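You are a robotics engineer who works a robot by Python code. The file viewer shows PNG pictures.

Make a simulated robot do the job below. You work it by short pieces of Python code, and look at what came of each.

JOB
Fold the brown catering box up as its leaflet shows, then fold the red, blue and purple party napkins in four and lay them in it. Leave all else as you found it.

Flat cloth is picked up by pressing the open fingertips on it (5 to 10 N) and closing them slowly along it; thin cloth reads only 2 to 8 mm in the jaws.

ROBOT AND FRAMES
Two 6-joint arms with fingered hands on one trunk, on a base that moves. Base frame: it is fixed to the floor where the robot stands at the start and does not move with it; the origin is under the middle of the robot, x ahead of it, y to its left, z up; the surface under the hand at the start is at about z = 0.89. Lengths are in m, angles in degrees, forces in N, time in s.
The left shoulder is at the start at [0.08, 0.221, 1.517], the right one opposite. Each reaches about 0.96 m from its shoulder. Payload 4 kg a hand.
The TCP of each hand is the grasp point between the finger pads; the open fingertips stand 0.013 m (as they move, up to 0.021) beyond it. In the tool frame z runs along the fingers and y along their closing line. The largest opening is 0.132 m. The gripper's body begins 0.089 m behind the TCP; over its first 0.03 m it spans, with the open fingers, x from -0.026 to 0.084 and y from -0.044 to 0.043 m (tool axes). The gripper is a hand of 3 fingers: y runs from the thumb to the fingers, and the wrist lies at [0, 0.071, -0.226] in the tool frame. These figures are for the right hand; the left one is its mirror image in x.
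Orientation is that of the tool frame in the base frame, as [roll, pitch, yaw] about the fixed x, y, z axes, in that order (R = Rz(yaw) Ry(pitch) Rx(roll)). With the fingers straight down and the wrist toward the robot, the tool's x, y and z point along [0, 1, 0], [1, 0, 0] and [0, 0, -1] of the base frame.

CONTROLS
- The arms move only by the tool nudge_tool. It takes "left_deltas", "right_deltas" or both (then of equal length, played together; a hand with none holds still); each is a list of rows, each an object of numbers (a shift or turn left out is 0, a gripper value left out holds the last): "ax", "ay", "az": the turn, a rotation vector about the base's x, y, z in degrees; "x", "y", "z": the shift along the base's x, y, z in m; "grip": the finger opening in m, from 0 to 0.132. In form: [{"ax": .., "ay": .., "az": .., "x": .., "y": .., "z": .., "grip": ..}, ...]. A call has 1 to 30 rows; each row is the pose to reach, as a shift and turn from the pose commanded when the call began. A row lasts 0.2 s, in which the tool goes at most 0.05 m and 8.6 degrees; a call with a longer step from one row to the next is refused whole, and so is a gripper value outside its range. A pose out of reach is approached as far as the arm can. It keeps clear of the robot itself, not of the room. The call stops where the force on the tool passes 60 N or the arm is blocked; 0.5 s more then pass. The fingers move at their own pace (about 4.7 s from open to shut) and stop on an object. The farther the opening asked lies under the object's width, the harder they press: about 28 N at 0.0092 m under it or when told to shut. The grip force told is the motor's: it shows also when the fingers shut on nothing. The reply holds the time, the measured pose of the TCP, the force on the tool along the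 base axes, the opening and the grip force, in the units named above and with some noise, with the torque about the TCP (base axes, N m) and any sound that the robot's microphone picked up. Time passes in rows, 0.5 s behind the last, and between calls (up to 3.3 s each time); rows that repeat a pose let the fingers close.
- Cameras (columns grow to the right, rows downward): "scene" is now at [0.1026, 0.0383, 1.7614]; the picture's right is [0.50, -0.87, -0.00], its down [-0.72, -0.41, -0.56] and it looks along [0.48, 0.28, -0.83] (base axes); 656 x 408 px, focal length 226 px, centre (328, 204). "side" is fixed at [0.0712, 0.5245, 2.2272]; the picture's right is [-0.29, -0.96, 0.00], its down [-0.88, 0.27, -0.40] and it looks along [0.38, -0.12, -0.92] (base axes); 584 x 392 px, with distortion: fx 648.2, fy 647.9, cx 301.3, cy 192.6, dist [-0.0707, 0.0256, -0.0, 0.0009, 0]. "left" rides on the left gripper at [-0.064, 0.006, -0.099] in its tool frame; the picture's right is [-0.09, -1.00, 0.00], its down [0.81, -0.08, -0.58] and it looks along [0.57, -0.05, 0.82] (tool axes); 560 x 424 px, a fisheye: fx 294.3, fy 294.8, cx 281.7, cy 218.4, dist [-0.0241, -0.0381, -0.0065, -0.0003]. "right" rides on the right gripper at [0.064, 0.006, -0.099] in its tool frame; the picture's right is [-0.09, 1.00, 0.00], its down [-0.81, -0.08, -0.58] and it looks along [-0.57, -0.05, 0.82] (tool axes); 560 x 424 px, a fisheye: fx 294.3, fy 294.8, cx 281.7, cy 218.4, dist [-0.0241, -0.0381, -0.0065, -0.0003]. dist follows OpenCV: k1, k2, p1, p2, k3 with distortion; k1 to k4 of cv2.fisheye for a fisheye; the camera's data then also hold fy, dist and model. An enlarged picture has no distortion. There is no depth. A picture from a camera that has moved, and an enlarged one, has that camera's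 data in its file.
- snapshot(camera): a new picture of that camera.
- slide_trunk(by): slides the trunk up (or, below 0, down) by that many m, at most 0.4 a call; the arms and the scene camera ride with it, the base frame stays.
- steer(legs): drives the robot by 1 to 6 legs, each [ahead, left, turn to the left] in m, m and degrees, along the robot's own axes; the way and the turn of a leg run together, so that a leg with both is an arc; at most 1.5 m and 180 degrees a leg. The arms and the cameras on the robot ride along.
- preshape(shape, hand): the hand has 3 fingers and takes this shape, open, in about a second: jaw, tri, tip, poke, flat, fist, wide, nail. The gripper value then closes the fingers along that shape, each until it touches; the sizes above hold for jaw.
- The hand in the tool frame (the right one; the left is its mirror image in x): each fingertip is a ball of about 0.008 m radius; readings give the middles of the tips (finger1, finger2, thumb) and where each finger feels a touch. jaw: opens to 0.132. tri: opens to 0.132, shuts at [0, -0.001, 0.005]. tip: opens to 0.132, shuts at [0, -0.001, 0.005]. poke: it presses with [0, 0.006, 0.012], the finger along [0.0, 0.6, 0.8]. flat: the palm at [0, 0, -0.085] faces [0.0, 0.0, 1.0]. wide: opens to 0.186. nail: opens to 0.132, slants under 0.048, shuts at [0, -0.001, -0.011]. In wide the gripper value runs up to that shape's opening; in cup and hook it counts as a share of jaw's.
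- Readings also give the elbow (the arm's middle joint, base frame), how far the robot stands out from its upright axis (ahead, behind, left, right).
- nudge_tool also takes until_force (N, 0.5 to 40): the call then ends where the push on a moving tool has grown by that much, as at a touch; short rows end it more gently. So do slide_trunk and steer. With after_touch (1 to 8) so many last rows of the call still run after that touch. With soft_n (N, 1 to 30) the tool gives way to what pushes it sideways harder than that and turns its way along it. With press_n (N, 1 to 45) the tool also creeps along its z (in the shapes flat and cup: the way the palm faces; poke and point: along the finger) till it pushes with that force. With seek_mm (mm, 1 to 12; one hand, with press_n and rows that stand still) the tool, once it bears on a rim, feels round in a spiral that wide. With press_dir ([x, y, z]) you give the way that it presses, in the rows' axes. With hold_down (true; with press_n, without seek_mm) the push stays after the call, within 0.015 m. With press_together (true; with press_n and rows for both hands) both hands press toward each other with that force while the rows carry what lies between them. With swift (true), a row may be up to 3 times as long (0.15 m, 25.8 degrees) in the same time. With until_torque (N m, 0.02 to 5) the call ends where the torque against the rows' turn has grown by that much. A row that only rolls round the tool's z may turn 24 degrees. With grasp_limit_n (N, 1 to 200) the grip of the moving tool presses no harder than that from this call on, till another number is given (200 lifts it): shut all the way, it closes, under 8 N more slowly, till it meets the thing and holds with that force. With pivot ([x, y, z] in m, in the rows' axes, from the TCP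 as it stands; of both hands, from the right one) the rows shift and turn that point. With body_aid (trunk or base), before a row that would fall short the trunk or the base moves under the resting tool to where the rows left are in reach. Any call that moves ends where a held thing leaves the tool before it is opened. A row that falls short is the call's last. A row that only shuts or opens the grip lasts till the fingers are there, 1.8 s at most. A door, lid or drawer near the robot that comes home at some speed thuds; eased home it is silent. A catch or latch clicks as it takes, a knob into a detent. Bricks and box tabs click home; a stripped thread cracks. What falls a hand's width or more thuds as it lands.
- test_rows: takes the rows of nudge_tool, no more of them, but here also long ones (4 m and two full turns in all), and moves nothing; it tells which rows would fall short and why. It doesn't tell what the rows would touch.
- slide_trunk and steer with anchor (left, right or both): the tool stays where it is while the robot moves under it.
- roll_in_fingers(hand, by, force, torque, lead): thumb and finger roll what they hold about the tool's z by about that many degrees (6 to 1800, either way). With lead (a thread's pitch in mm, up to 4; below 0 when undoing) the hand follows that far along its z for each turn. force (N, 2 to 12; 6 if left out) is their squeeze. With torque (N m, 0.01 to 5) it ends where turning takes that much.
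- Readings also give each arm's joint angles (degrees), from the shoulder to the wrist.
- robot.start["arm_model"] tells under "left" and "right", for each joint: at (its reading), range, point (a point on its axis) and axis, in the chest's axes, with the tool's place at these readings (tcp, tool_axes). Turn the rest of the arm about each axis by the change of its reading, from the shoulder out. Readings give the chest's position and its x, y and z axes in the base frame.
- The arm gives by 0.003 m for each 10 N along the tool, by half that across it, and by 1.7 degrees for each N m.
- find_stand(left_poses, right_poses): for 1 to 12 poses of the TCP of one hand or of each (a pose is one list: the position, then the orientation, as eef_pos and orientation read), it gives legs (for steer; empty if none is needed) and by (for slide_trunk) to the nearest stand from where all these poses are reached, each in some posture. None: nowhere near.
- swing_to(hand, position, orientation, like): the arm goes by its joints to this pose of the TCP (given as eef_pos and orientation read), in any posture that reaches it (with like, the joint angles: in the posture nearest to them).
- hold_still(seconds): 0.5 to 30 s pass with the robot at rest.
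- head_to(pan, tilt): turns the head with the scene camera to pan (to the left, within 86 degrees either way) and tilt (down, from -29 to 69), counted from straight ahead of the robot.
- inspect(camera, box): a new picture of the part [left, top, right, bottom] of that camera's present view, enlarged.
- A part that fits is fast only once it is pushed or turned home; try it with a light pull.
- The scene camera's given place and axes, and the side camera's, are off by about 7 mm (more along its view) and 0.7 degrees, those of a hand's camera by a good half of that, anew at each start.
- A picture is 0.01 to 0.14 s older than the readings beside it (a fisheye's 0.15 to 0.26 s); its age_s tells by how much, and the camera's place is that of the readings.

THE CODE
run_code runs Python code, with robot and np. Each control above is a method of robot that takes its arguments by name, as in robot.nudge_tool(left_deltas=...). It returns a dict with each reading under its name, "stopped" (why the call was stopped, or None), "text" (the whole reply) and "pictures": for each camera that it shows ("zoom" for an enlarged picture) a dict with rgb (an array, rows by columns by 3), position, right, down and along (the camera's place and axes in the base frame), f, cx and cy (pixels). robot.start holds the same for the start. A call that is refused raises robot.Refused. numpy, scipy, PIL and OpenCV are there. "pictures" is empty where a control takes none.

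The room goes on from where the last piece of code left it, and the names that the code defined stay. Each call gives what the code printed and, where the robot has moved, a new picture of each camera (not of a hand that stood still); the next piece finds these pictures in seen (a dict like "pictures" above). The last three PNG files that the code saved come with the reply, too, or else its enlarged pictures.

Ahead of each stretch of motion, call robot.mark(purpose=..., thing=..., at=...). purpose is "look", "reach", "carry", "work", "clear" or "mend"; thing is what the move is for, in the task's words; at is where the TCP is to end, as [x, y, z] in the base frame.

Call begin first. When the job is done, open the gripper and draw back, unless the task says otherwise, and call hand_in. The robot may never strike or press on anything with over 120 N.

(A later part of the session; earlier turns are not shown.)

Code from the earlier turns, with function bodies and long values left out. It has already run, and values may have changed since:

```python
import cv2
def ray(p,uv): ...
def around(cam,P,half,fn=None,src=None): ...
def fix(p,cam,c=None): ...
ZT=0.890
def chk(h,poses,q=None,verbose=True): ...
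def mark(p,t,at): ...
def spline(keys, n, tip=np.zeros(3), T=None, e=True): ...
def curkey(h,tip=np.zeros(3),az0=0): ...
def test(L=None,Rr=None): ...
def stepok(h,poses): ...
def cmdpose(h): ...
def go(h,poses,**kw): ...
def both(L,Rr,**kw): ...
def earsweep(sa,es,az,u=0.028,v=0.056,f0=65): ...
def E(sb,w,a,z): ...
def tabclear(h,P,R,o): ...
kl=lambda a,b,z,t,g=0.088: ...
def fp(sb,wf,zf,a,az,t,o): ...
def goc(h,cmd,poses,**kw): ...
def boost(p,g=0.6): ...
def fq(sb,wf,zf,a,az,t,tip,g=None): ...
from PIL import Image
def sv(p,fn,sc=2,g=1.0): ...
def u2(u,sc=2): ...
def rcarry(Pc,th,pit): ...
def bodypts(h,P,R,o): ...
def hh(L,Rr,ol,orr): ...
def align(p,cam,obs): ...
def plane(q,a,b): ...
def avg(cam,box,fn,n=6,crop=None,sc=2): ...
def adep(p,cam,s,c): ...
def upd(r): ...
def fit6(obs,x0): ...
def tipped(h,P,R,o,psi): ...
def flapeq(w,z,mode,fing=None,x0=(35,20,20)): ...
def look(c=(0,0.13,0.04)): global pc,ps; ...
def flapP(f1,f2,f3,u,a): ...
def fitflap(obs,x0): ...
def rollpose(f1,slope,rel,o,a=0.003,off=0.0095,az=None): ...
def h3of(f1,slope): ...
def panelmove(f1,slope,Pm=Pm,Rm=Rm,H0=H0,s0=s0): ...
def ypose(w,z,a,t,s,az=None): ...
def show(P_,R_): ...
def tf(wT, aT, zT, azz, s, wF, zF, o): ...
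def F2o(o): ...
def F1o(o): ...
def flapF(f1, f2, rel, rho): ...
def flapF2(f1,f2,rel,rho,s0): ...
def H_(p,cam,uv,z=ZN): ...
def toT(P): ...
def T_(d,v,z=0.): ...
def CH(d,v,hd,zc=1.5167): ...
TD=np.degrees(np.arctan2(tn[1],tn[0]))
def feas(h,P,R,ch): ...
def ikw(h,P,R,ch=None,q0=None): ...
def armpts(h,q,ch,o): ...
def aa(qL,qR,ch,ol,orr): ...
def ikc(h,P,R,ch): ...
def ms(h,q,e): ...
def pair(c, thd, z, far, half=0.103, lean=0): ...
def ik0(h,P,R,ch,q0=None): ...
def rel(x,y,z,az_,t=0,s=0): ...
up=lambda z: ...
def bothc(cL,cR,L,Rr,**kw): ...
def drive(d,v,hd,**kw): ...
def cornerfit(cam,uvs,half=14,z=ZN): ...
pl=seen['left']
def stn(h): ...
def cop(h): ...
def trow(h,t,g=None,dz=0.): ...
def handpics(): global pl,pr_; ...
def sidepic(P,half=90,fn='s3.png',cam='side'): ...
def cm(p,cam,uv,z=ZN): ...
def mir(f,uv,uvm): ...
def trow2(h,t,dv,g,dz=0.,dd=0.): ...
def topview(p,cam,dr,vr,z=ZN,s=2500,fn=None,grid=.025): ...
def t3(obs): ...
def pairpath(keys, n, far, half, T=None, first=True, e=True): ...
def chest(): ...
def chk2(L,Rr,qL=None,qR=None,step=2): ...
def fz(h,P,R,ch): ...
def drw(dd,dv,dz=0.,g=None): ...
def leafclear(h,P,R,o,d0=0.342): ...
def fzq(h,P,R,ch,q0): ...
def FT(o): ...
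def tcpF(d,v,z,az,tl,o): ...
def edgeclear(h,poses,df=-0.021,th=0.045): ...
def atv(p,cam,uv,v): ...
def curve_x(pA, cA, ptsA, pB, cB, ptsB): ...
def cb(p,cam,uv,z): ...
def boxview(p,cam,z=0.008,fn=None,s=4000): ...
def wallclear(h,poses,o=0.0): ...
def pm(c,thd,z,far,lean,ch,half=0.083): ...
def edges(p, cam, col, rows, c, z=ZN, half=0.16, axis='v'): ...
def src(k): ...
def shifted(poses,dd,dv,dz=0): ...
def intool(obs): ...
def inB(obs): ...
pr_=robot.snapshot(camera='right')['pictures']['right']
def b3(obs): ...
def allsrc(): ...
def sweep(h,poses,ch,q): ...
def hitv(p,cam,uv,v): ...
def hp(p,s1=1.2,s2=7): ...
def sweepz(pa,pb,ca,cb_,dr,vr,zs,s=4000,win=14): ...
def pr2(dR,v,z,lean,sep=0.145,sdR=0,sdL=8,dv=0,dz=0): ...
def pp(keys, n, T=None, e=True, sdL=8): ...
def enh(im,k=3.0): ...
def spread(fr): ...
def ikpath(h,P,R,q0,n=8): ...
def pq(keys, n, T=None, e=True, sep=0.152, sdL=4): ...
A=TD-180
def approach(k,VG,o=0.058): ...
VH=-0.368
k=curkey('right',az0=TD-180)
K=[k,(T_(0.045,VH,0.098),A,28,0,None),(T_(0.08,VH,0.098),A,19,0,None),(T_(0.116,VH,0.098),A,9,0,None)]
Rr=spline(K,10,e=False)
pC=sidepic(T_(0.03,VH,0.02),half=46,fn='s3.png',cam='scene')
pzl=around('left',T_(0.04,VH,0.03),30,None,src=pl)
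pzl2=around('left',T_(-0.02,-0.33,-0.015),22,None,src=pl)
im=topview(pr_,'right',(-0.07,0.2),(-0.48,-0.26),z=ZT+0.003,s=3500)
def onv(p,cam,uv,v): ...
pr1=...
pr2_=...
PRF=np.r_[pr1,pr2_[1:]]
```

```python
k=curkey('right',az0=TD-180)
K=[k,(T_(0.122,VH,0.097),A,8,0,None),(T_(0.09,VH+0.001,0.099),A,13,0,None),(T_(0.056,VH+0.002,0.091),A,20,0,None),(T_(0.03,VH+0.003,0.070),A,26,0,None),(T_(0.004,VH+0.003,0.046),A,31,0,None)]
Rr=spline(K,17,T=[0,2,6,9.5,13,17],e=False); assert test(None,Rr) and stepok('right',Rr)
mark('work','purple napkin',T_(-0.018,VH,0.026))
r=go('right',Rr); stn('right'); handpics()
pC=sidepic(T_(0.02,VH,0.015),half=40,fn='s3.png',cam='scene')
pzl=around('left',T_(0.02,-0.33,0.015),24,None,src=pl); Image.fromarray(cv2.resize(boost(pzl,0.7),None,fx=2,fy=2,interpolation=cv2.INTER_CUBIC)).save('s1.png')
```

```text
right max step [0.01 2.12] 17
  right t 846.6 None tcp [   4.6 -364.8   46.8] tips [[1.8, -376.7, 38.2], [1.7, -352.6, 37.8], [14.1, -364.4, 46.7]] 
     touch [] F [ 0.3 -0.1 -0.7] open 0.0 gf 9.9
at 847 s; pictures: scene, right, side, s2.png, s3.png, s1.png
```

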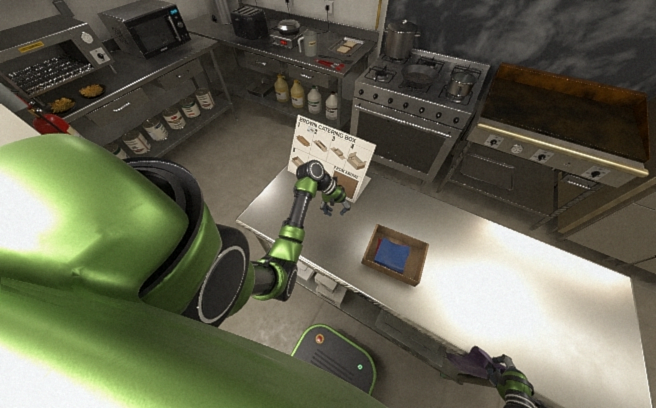

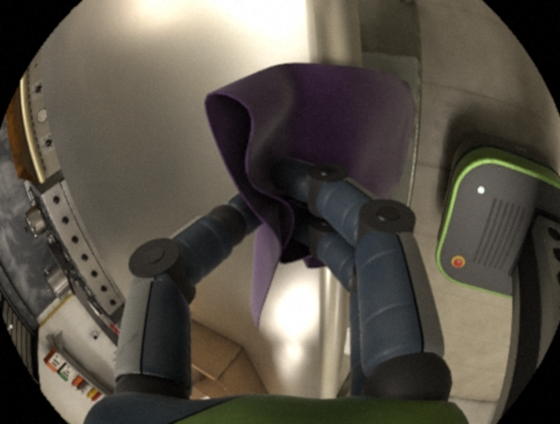

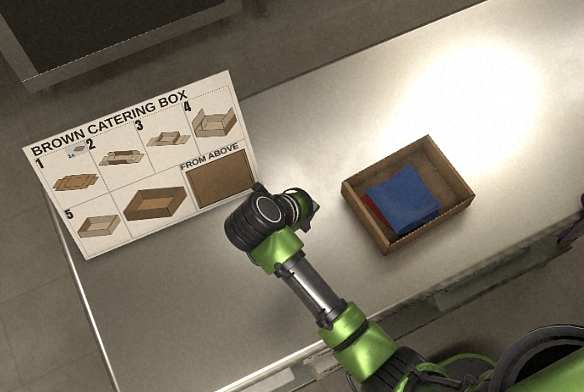

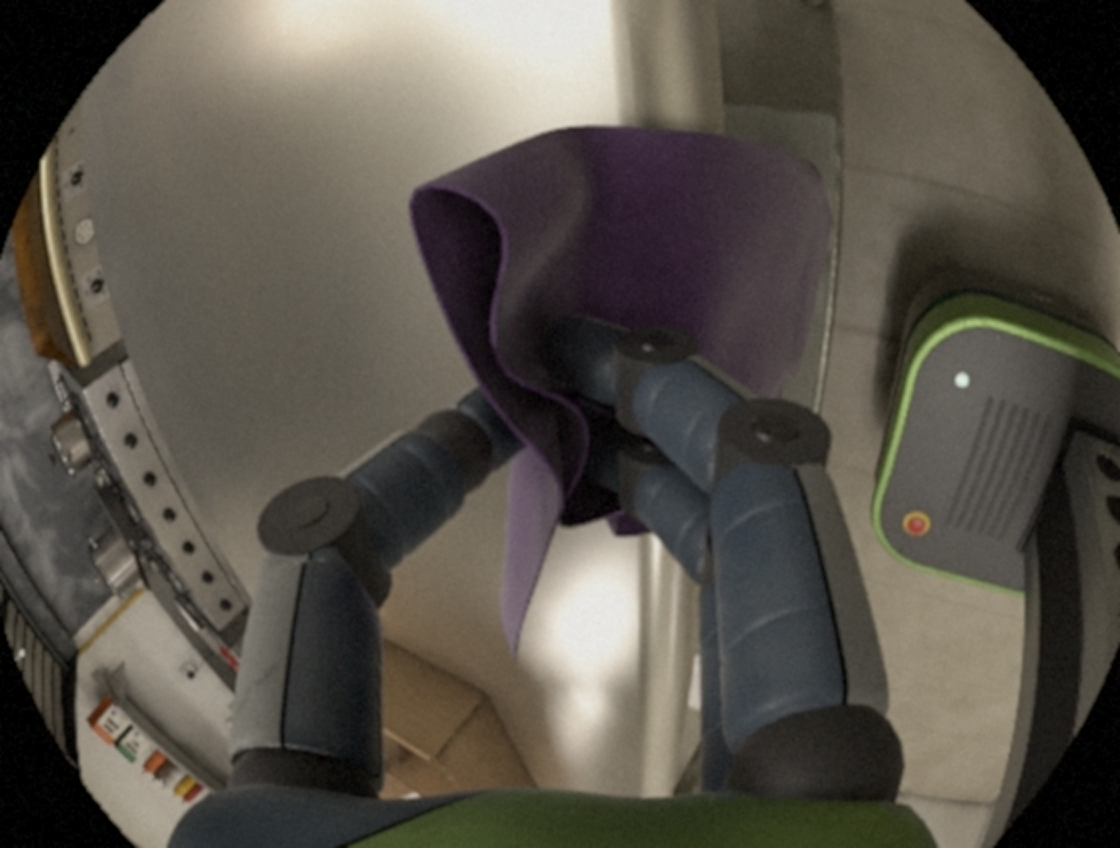

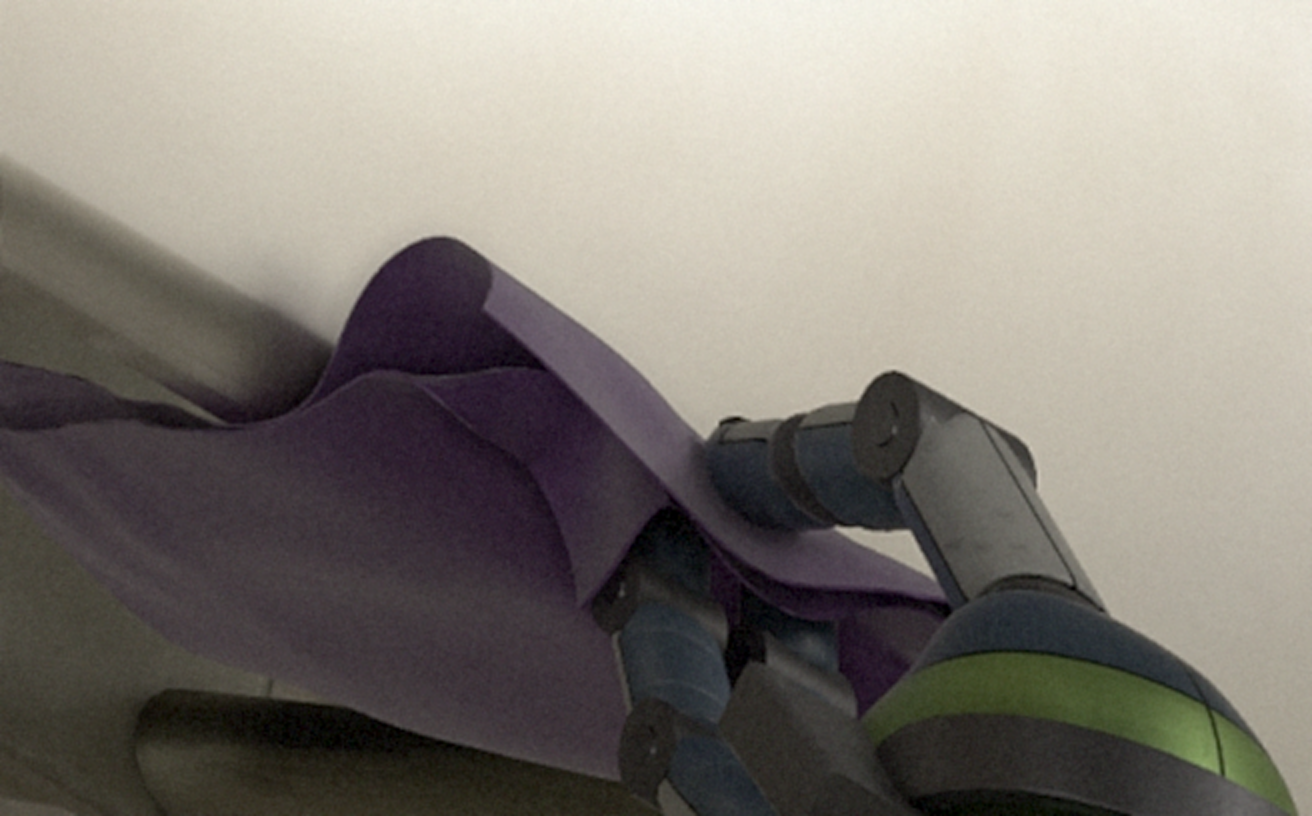

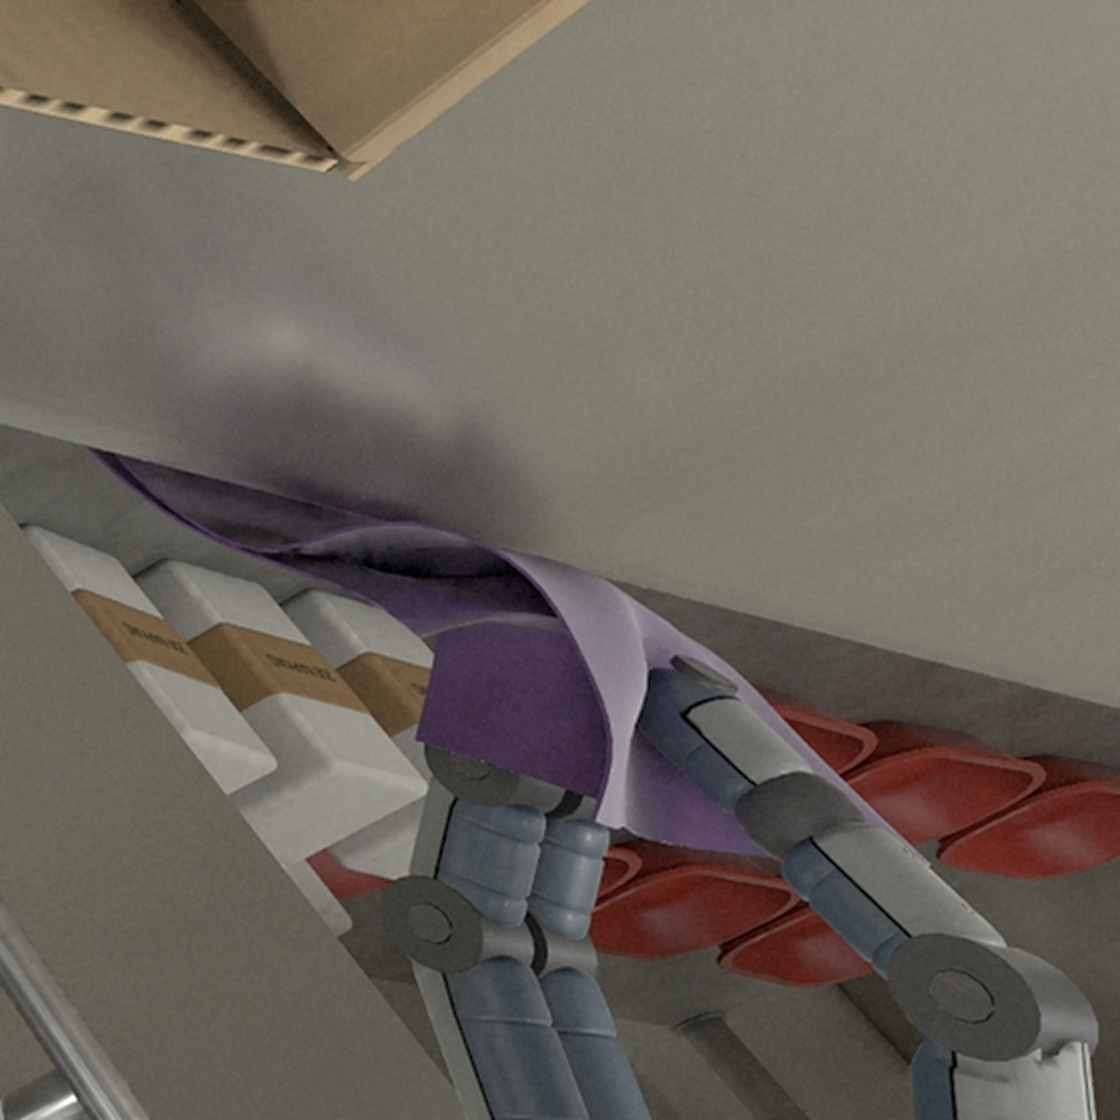

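```python
k=curkey('right',az0=TD-180)
K=[k,(T_(0.03,VH,0.080),A,28,0,None),(T_(0.075,VH,0.096),A,20,0,None),(T_(0.125,VH,0.094),A,10,0,None),(T_(0.170,VH,0.088),A,4,0,None)]
Rr=spline(K,15,e=False); assert test(None,Rr) and stepok('right',Rr); chk('right',Rr)
mark('mend','purple napkin',Rr[-1][0])
r=go('right',Rr); stn('right'); handpics()
pC=sidepic(T_(0.07,VH,0.03),half=50,fn='s3.png',cam='scene')
pzl=around('left',T_(0.08,-0.33,0.03),34,None,src=pl); Image.fromarray(cv2.resize(boost(pzl,0.7),None,fx=2,fy=2,interpolation=cv2.INTER_CUBIC)).save('s1.png')
im=topview(pr_,'right',(-0.07,0.2),(-0.48,-0.26),z=ZT+0.003,s=3500); Image.fromarray(enh(im,1.6)).save('s2.png')
```

```text
right max step [0.013 2.645] 15
right bad [] min margin 28.8 end [ 30.   5.  89.  25. -57. 143.]
  right t 850.5 None tcp [ 169.8 -368.    87.8] tips [[163.4, -379.9, 81.4], [163.1, -355.8, 81.0], [178.2, -367.6, 83.4]] 
     touch [] F [ 0.2 -0.2 -0.3] open 0.0 gf 9.9
at 855 s; pictures: scene, right, side, s3.png, s1.png, s2.png
```

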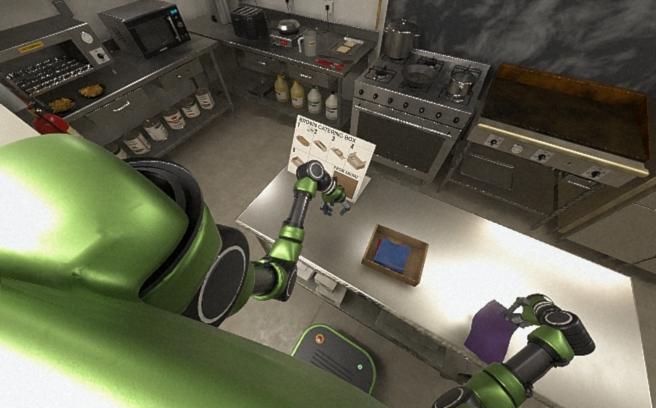

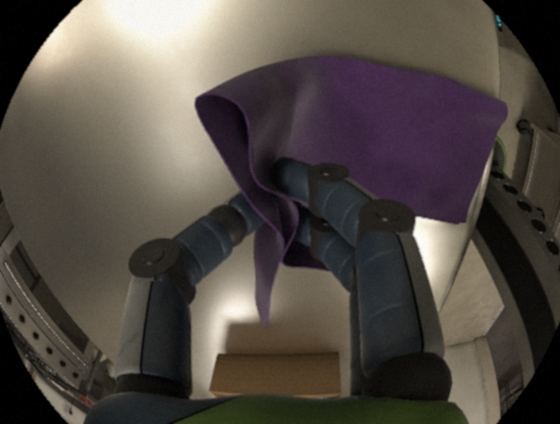

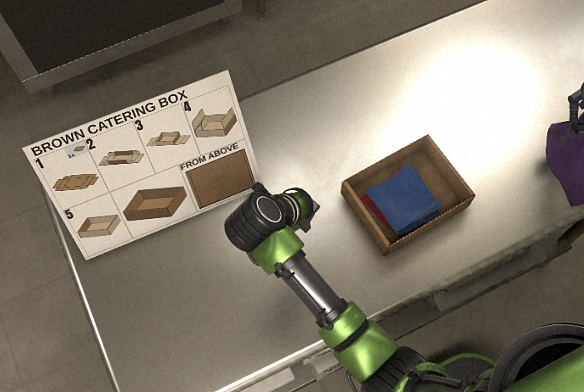

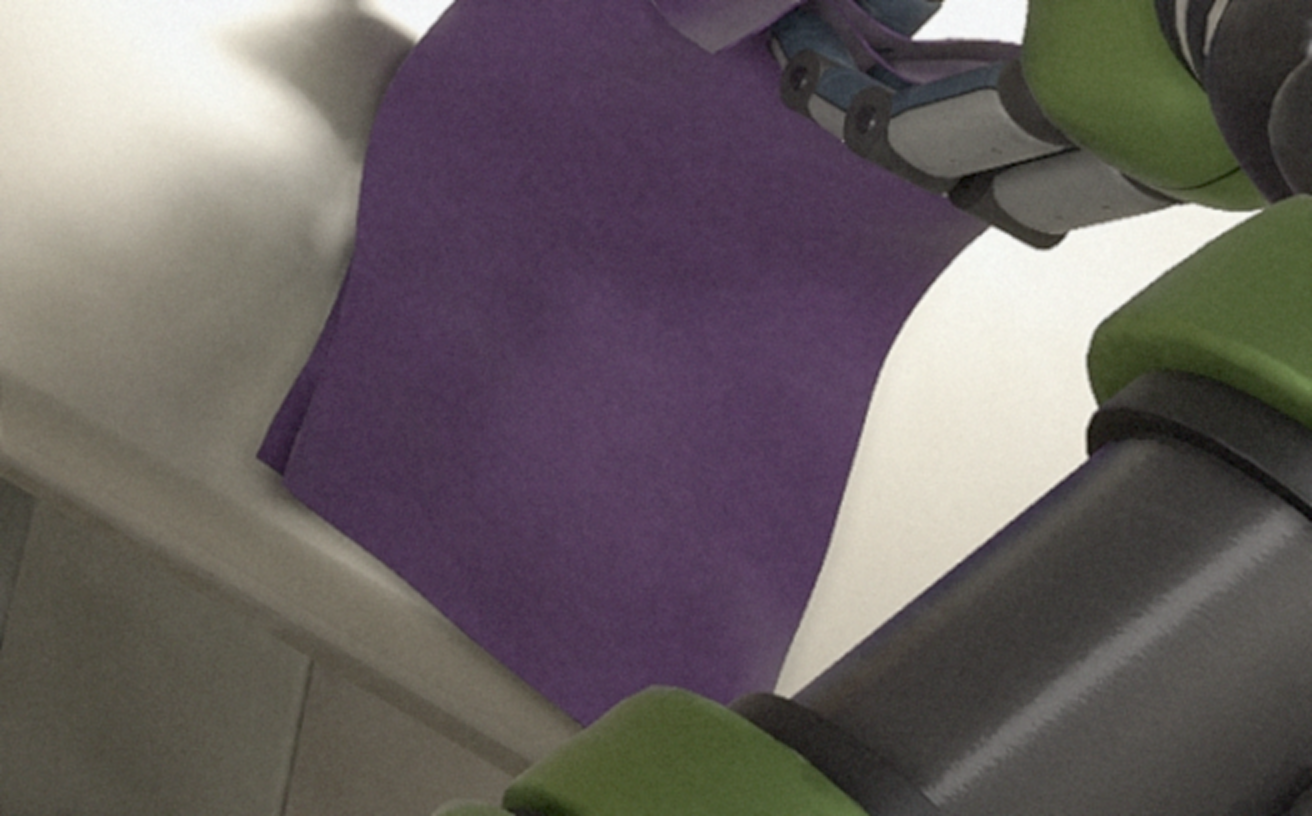

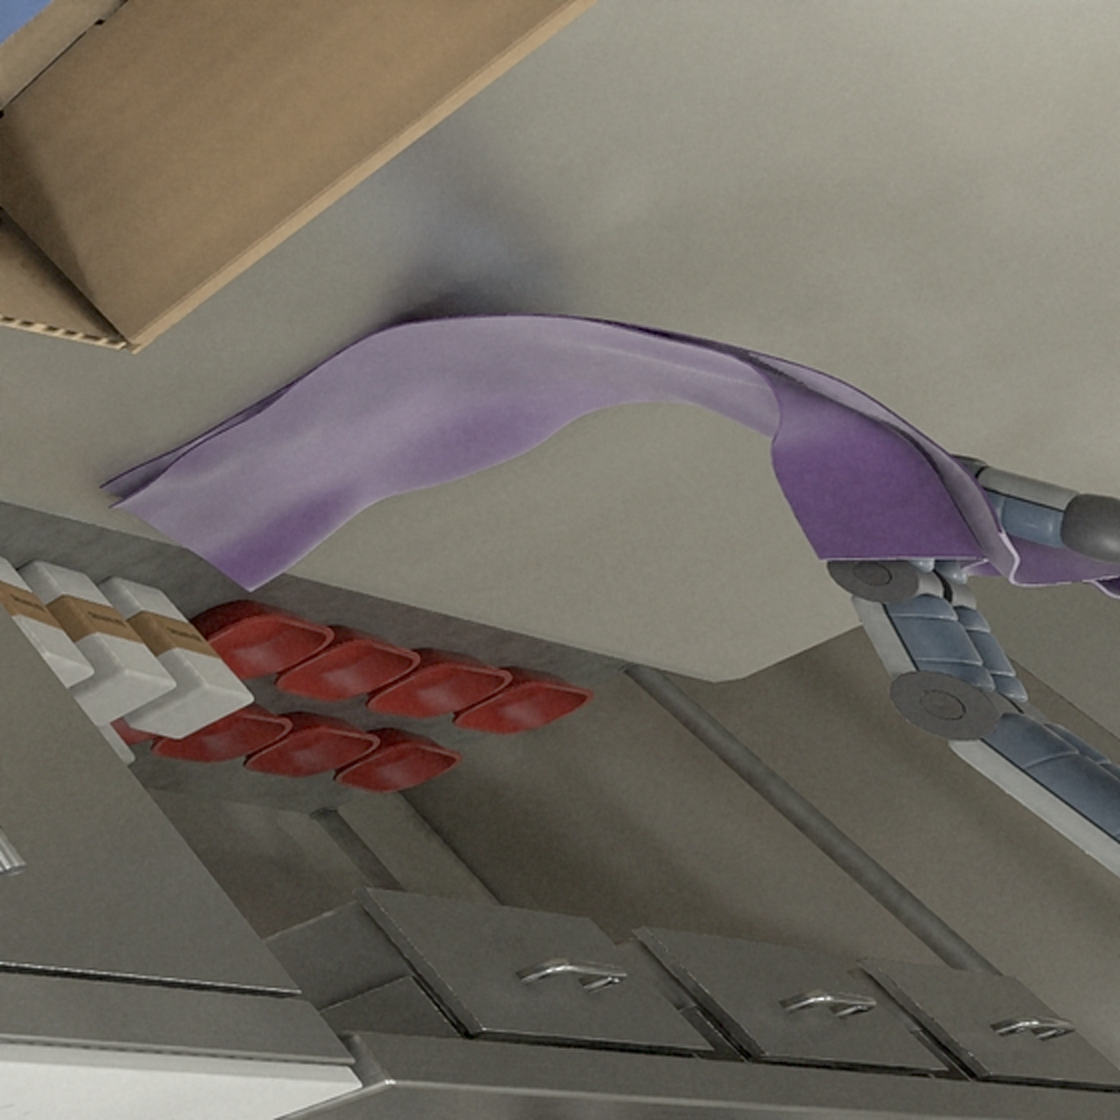

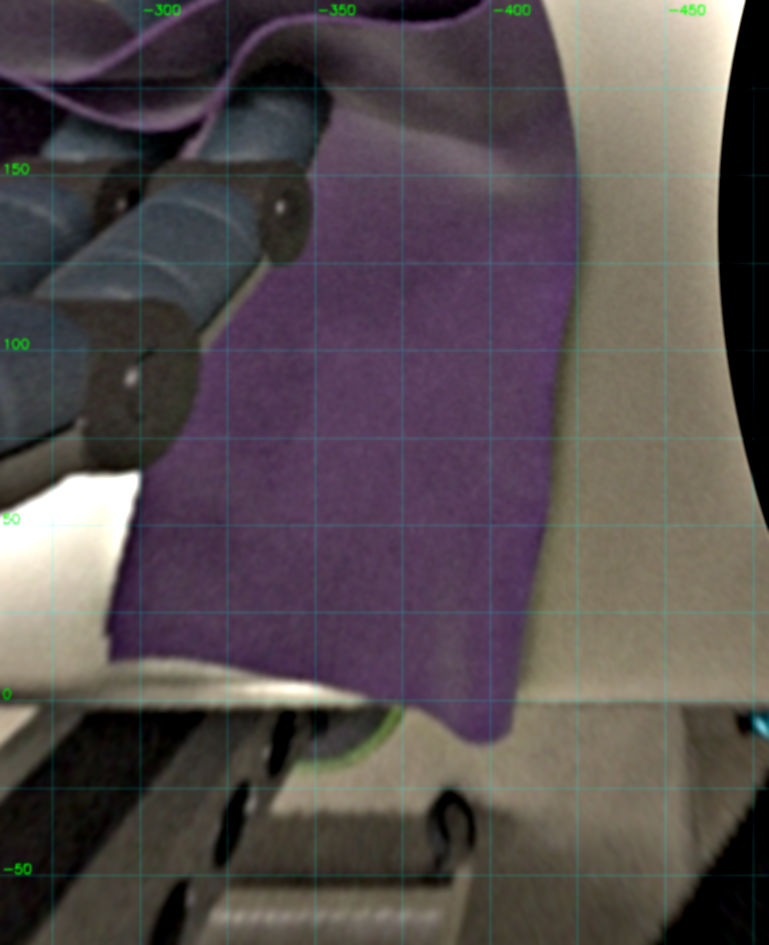

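```python
th2=-8.0
def AX(s,z,lat=0.0):
    c,s_=np.cos(np.radians(th2)),np.sin(np.radians(th2)); return T_(0.003+s*c-lat*s_,-0.349+s*s_+lat*c,z)
k=curkey('right',az0=TD-180)
K=[k,(AX(0.14,0.088,-0.001),A-4,11,0,None),(AX(0.112,0.086,-0.002),A-7,20,0,None),(AX(0.088,0.075,-0.003),A-8,26,0,None)]
Rr=spline(K,10,e=False); assert test(None,Rr) and stepok('right',Rr); chk('right',Rr)
mark('work','purple napkin',AX(0.033,0.028,-0.003))
r=go('right',Rr); stn('right'); handpics()
pC=sidepic(T_(0.06,VH,0.02),half=46,fn='s3.png',cam='scene')
pzl=around('left',T_(0.07,-0.33,0.025),28,None,src=pl); Image.fromarray(cv2.resize(boost(pzl,0.7),None,fx=2,fy=2,interpolation=cv2.INTER_CUBIC)).save('s1.png')
im=topview(pr_,'right',(-0.07,0.2),(-0.48,-0.26),z=ZT+0.003,s=3500); Image.fromarray(enh(im,1.6)).save('s2.png')
```

```text
right max step [0.009 2.977] 10
right bad [] min margin 29.3 end [ 42. -15. 100.  57. -37. 114.]
  right t 862.0 None tcp [  89.5 -364.4   76.1] tips [[84.3, -375.7, 67.8], [87.6, -351.8, 67.3], [98.9, -365.3, 75.2]] 
     touch [] F [ 0.3 -0.2 -0.7] open 0.0 gf 9.8
at 862 s; pictures: scene, right, side, s3.png, s1.png, s2.png
```

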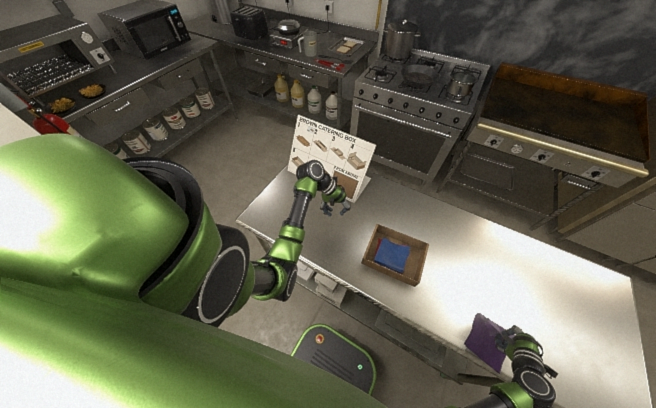

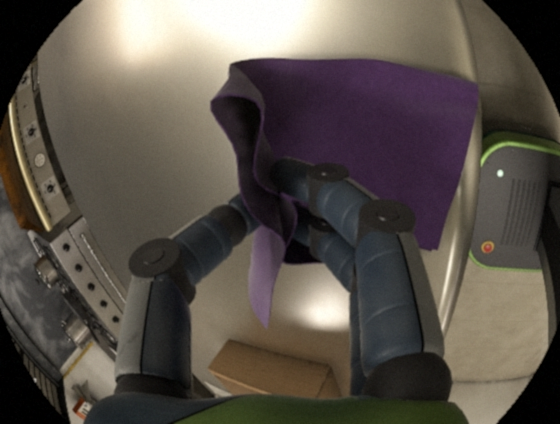

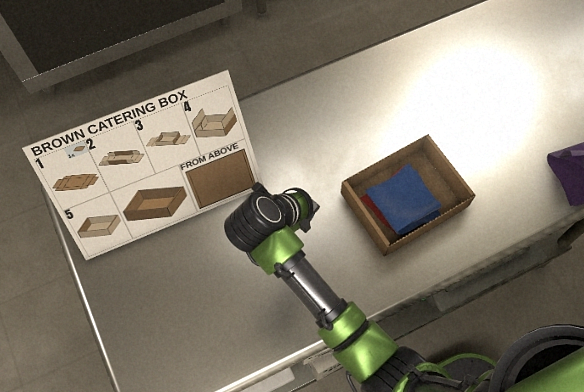

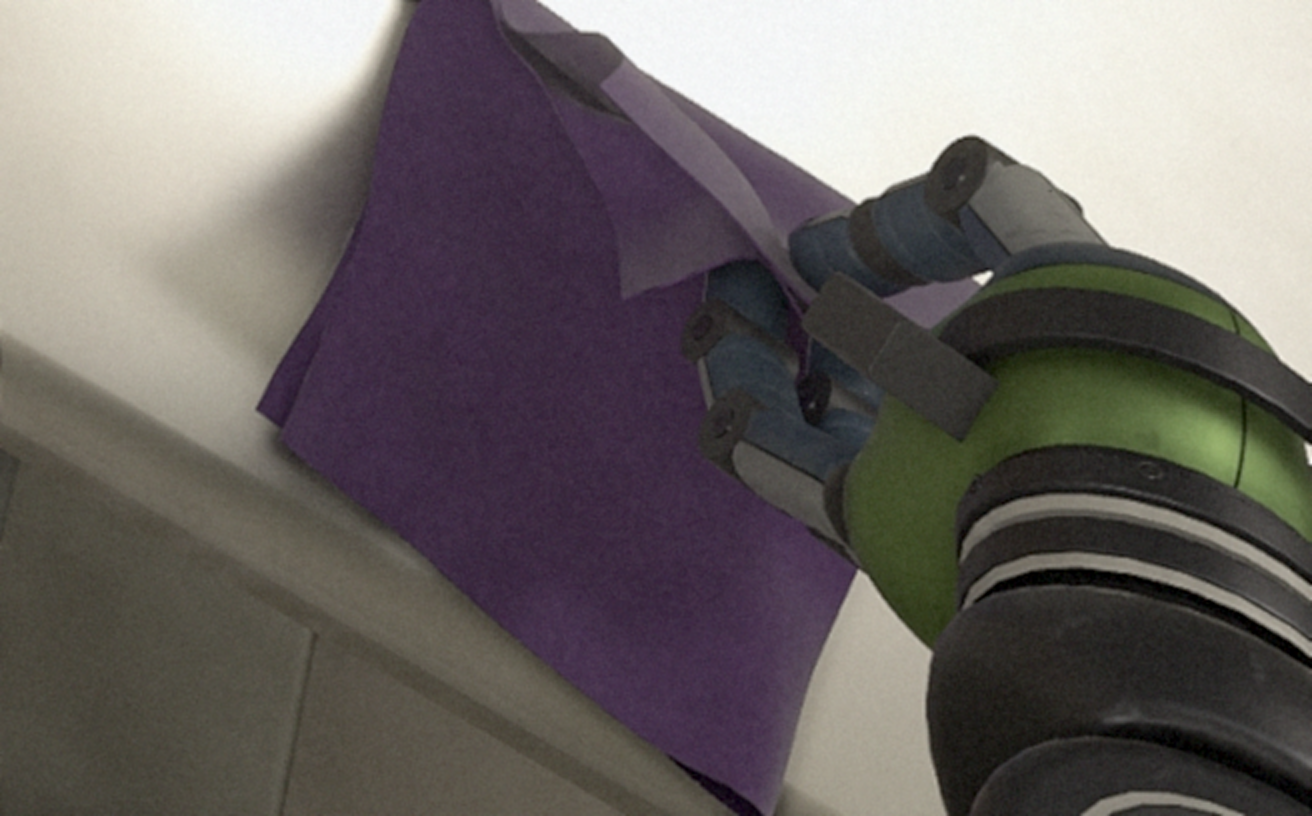

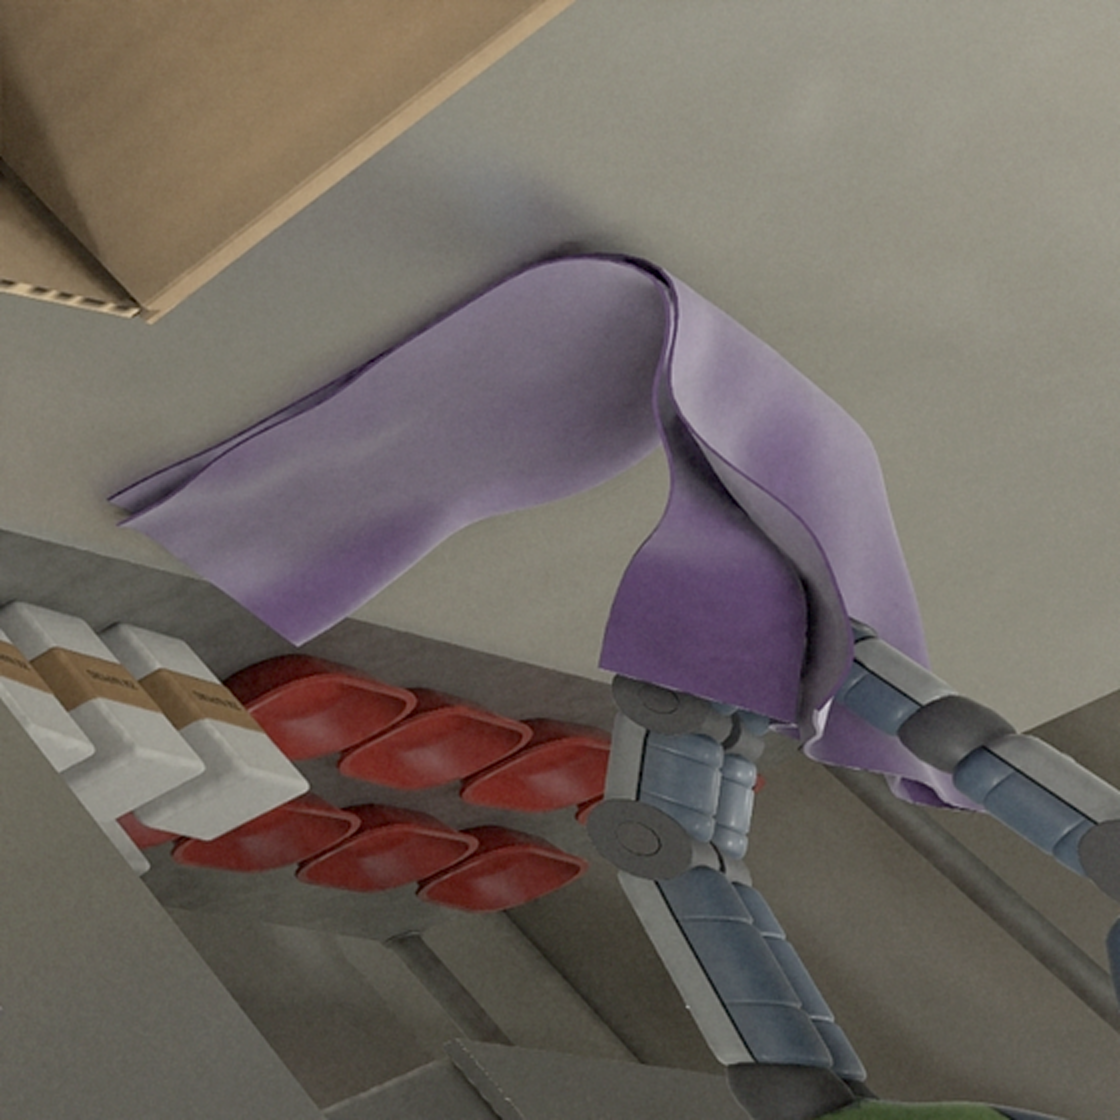

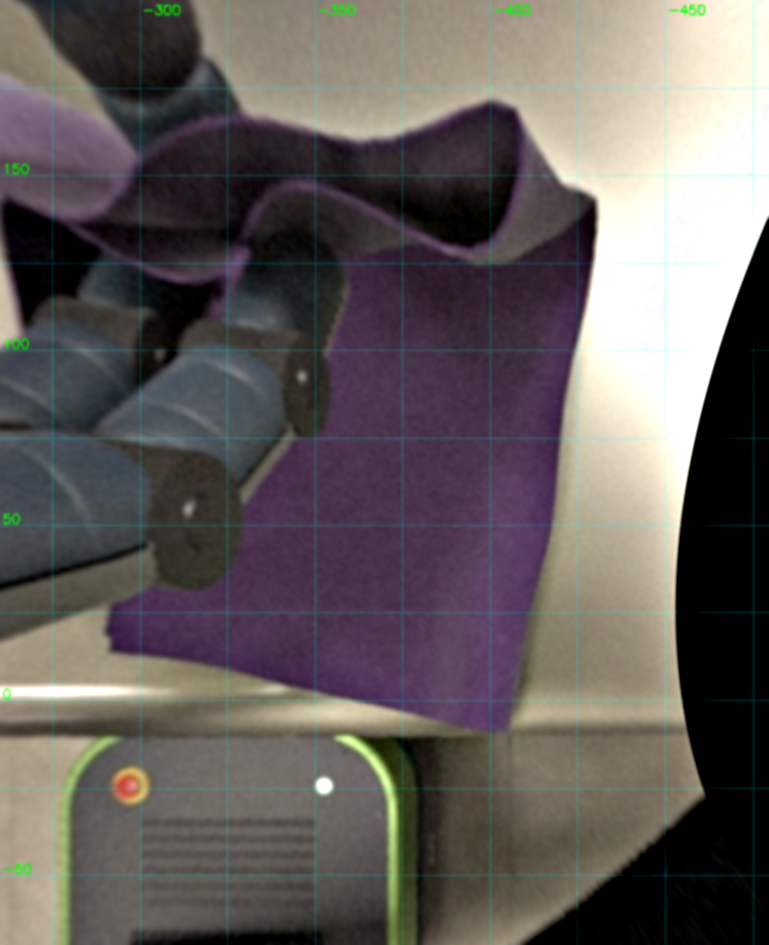

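```python
th2=-10.0
k=curkey('right',az0=TD-180)
K=[k,(AX(0.061,0.054,-0.001),A-10,30,0,None),(AX(0.036,0.030,-0.001),A-11,33,0,None)]
Rr=spline(K,8,e=False); assert test(None,Rr) and stepok('right',Rr); chk('right',Rr)
r=go('right',Rr); stn('right'); handpics()
pC=sidepic(T_(0.06,-0.355,0.015),half=42,fn='s3.png',cam='scene')
pzl=around('left',T_(0.06,-0.32,0.015),24,None,src=pl); Image.fromarray(cv2.resize(boost(pzl,0.7),None,fx=2,fy=2,interpolation=cv2.INTER_CUBIC)).save('s1.png')
```

```text
right max step [0.009 1.232] 8
right bad [] min margin 44.9 end [ 51. -21.  92.  86. -38.  81.]
  right t 864.2 None tcp [  38.8 -356.3   29.5] tips [[34.1, -367.5, 20.8], [38.7, -343.8, 20.4], [48.2, -357.7, 29.7]] 
     touch [] F [ 0.7 -0.3 -0.7] open 0.0 gf 9.9
at 869 s; pictures: scene, right, side, s2.png, s3.png, s1.png
```

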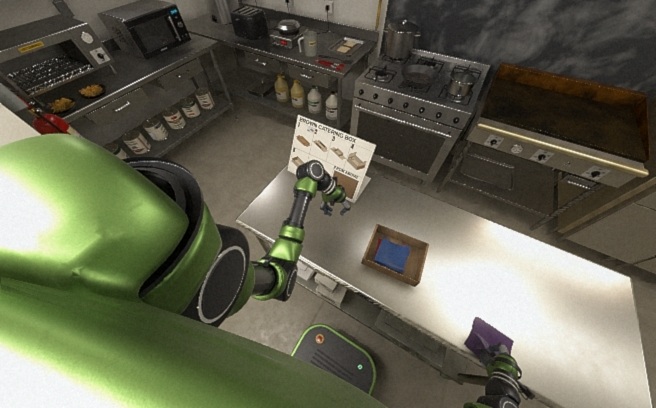

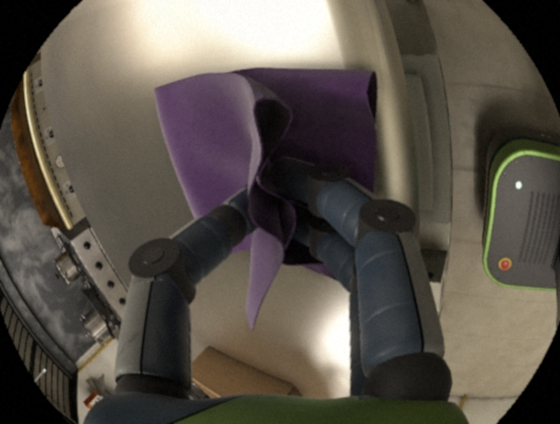

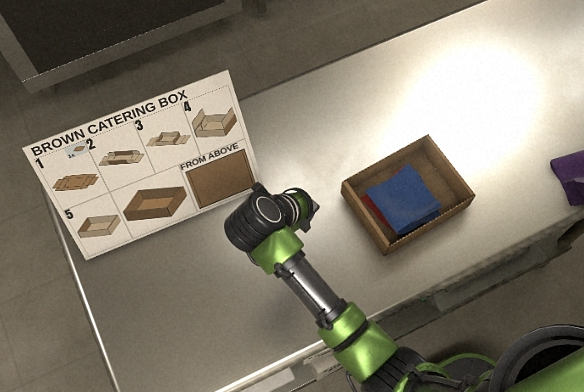

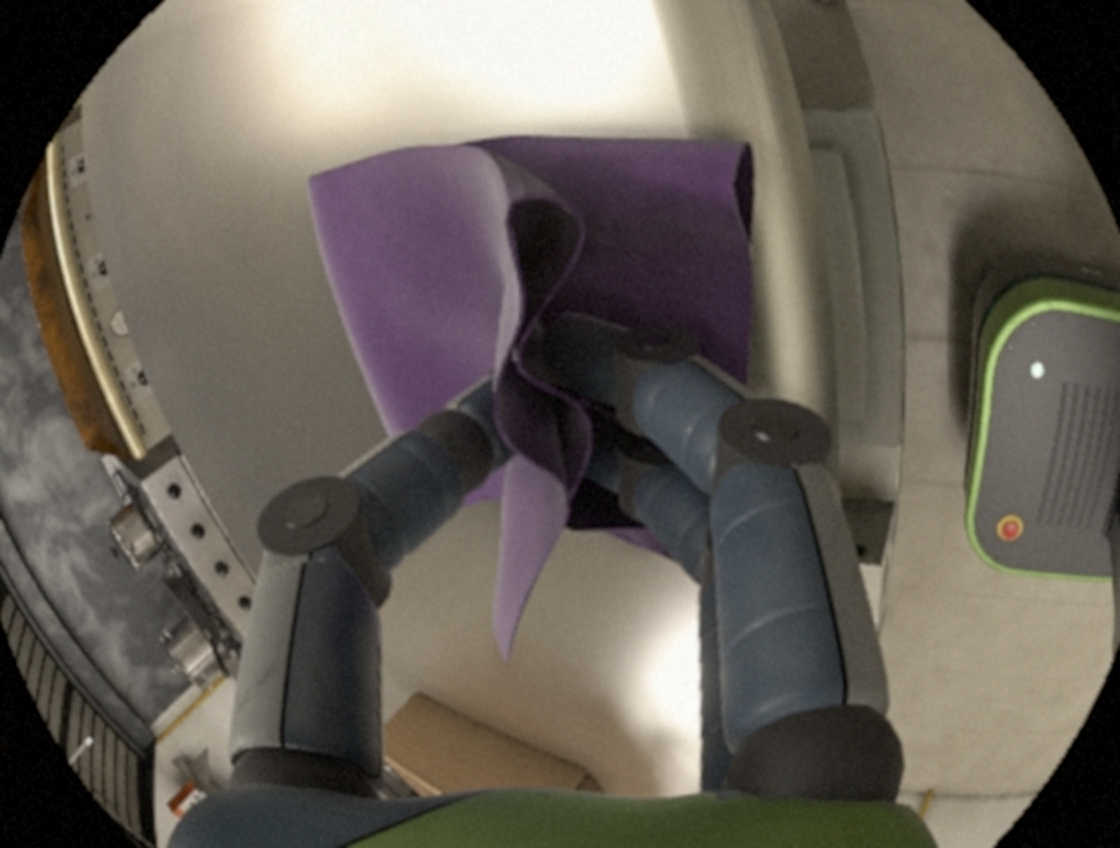

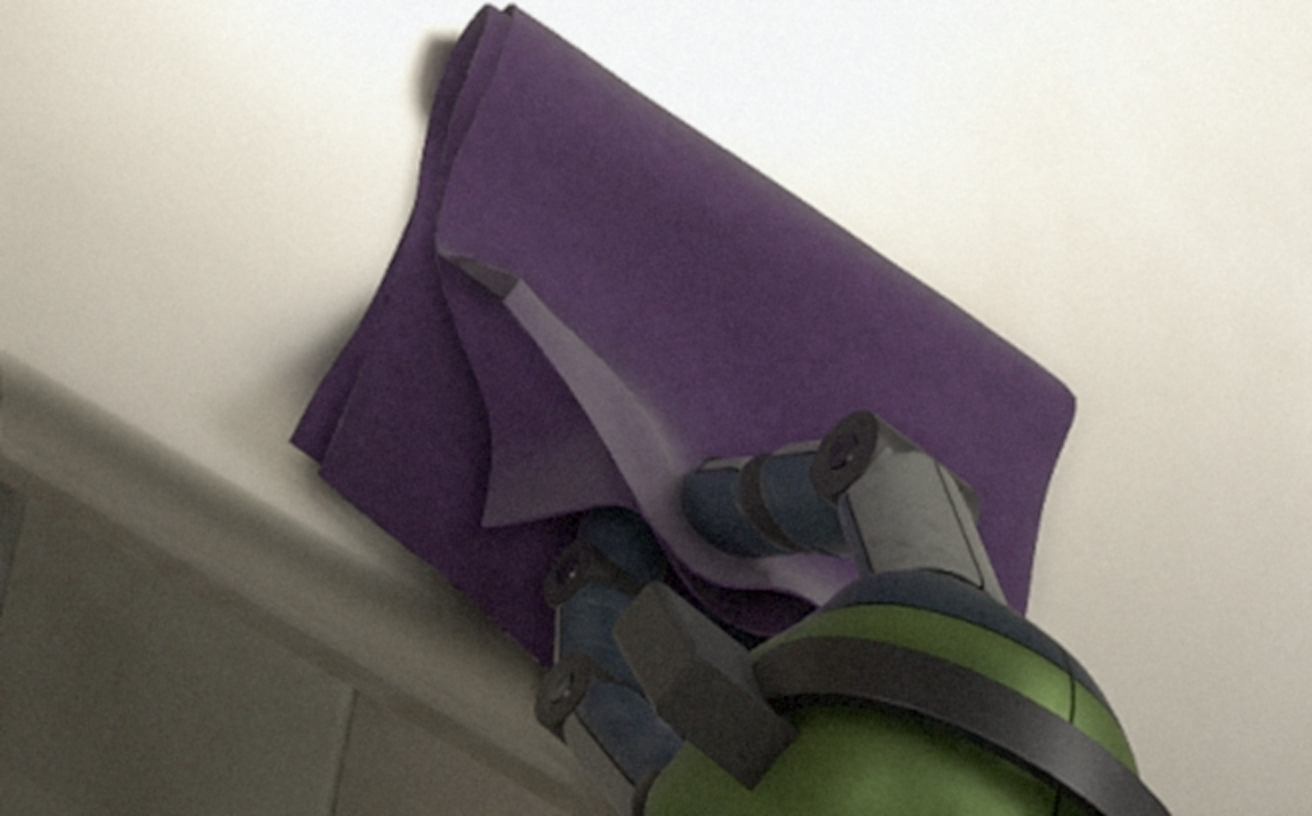

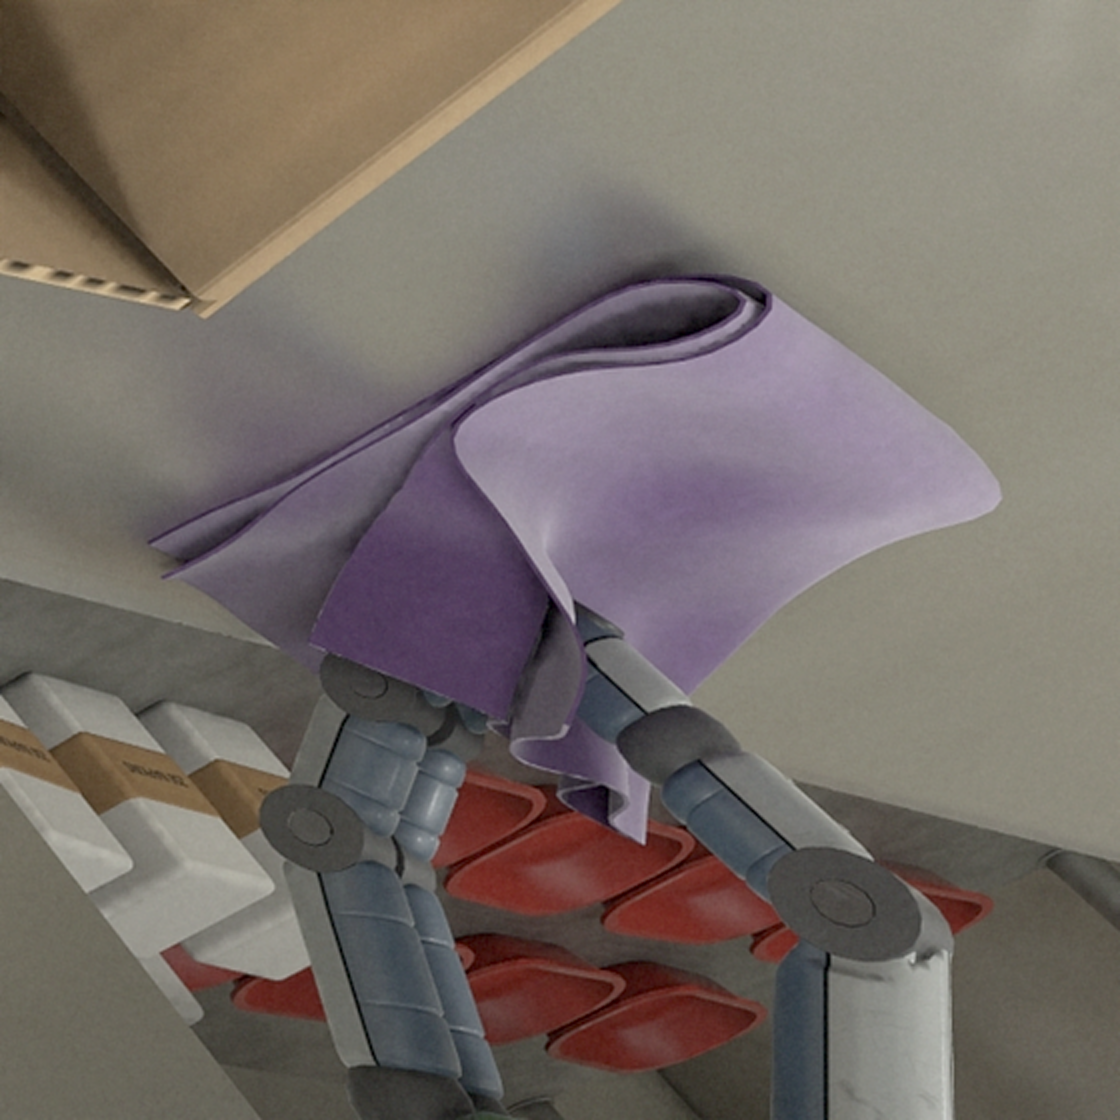

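```python
handpics(); stn('right')
pC=sidepic(T_(0.06,-0.36,0.0),half=42,fn='s3.png',cam='scene')
pzl=around('left',T_(0.06,-0.36,0.01),45,None,src=pl)
Image.fromarray(cv2.resize(boost(pzl,0.7),None,fx=2,fy=2,interpolation=cv2.INTER_CUBIC)).save('s1.png')
```

```text
right t 864.2 None tcp [  38.8 -356.3   29.5] tips [[34.1, -367.5, 20.8], [38.7, -343.8, 20.4], [48.2, -357.7, 29.7]] 
     touch [] F [ 0.7 -0.3 -0.7] open 0.0 gf 9.9
at 874 s; pictures: s2.png, s3.png, s1.png
```

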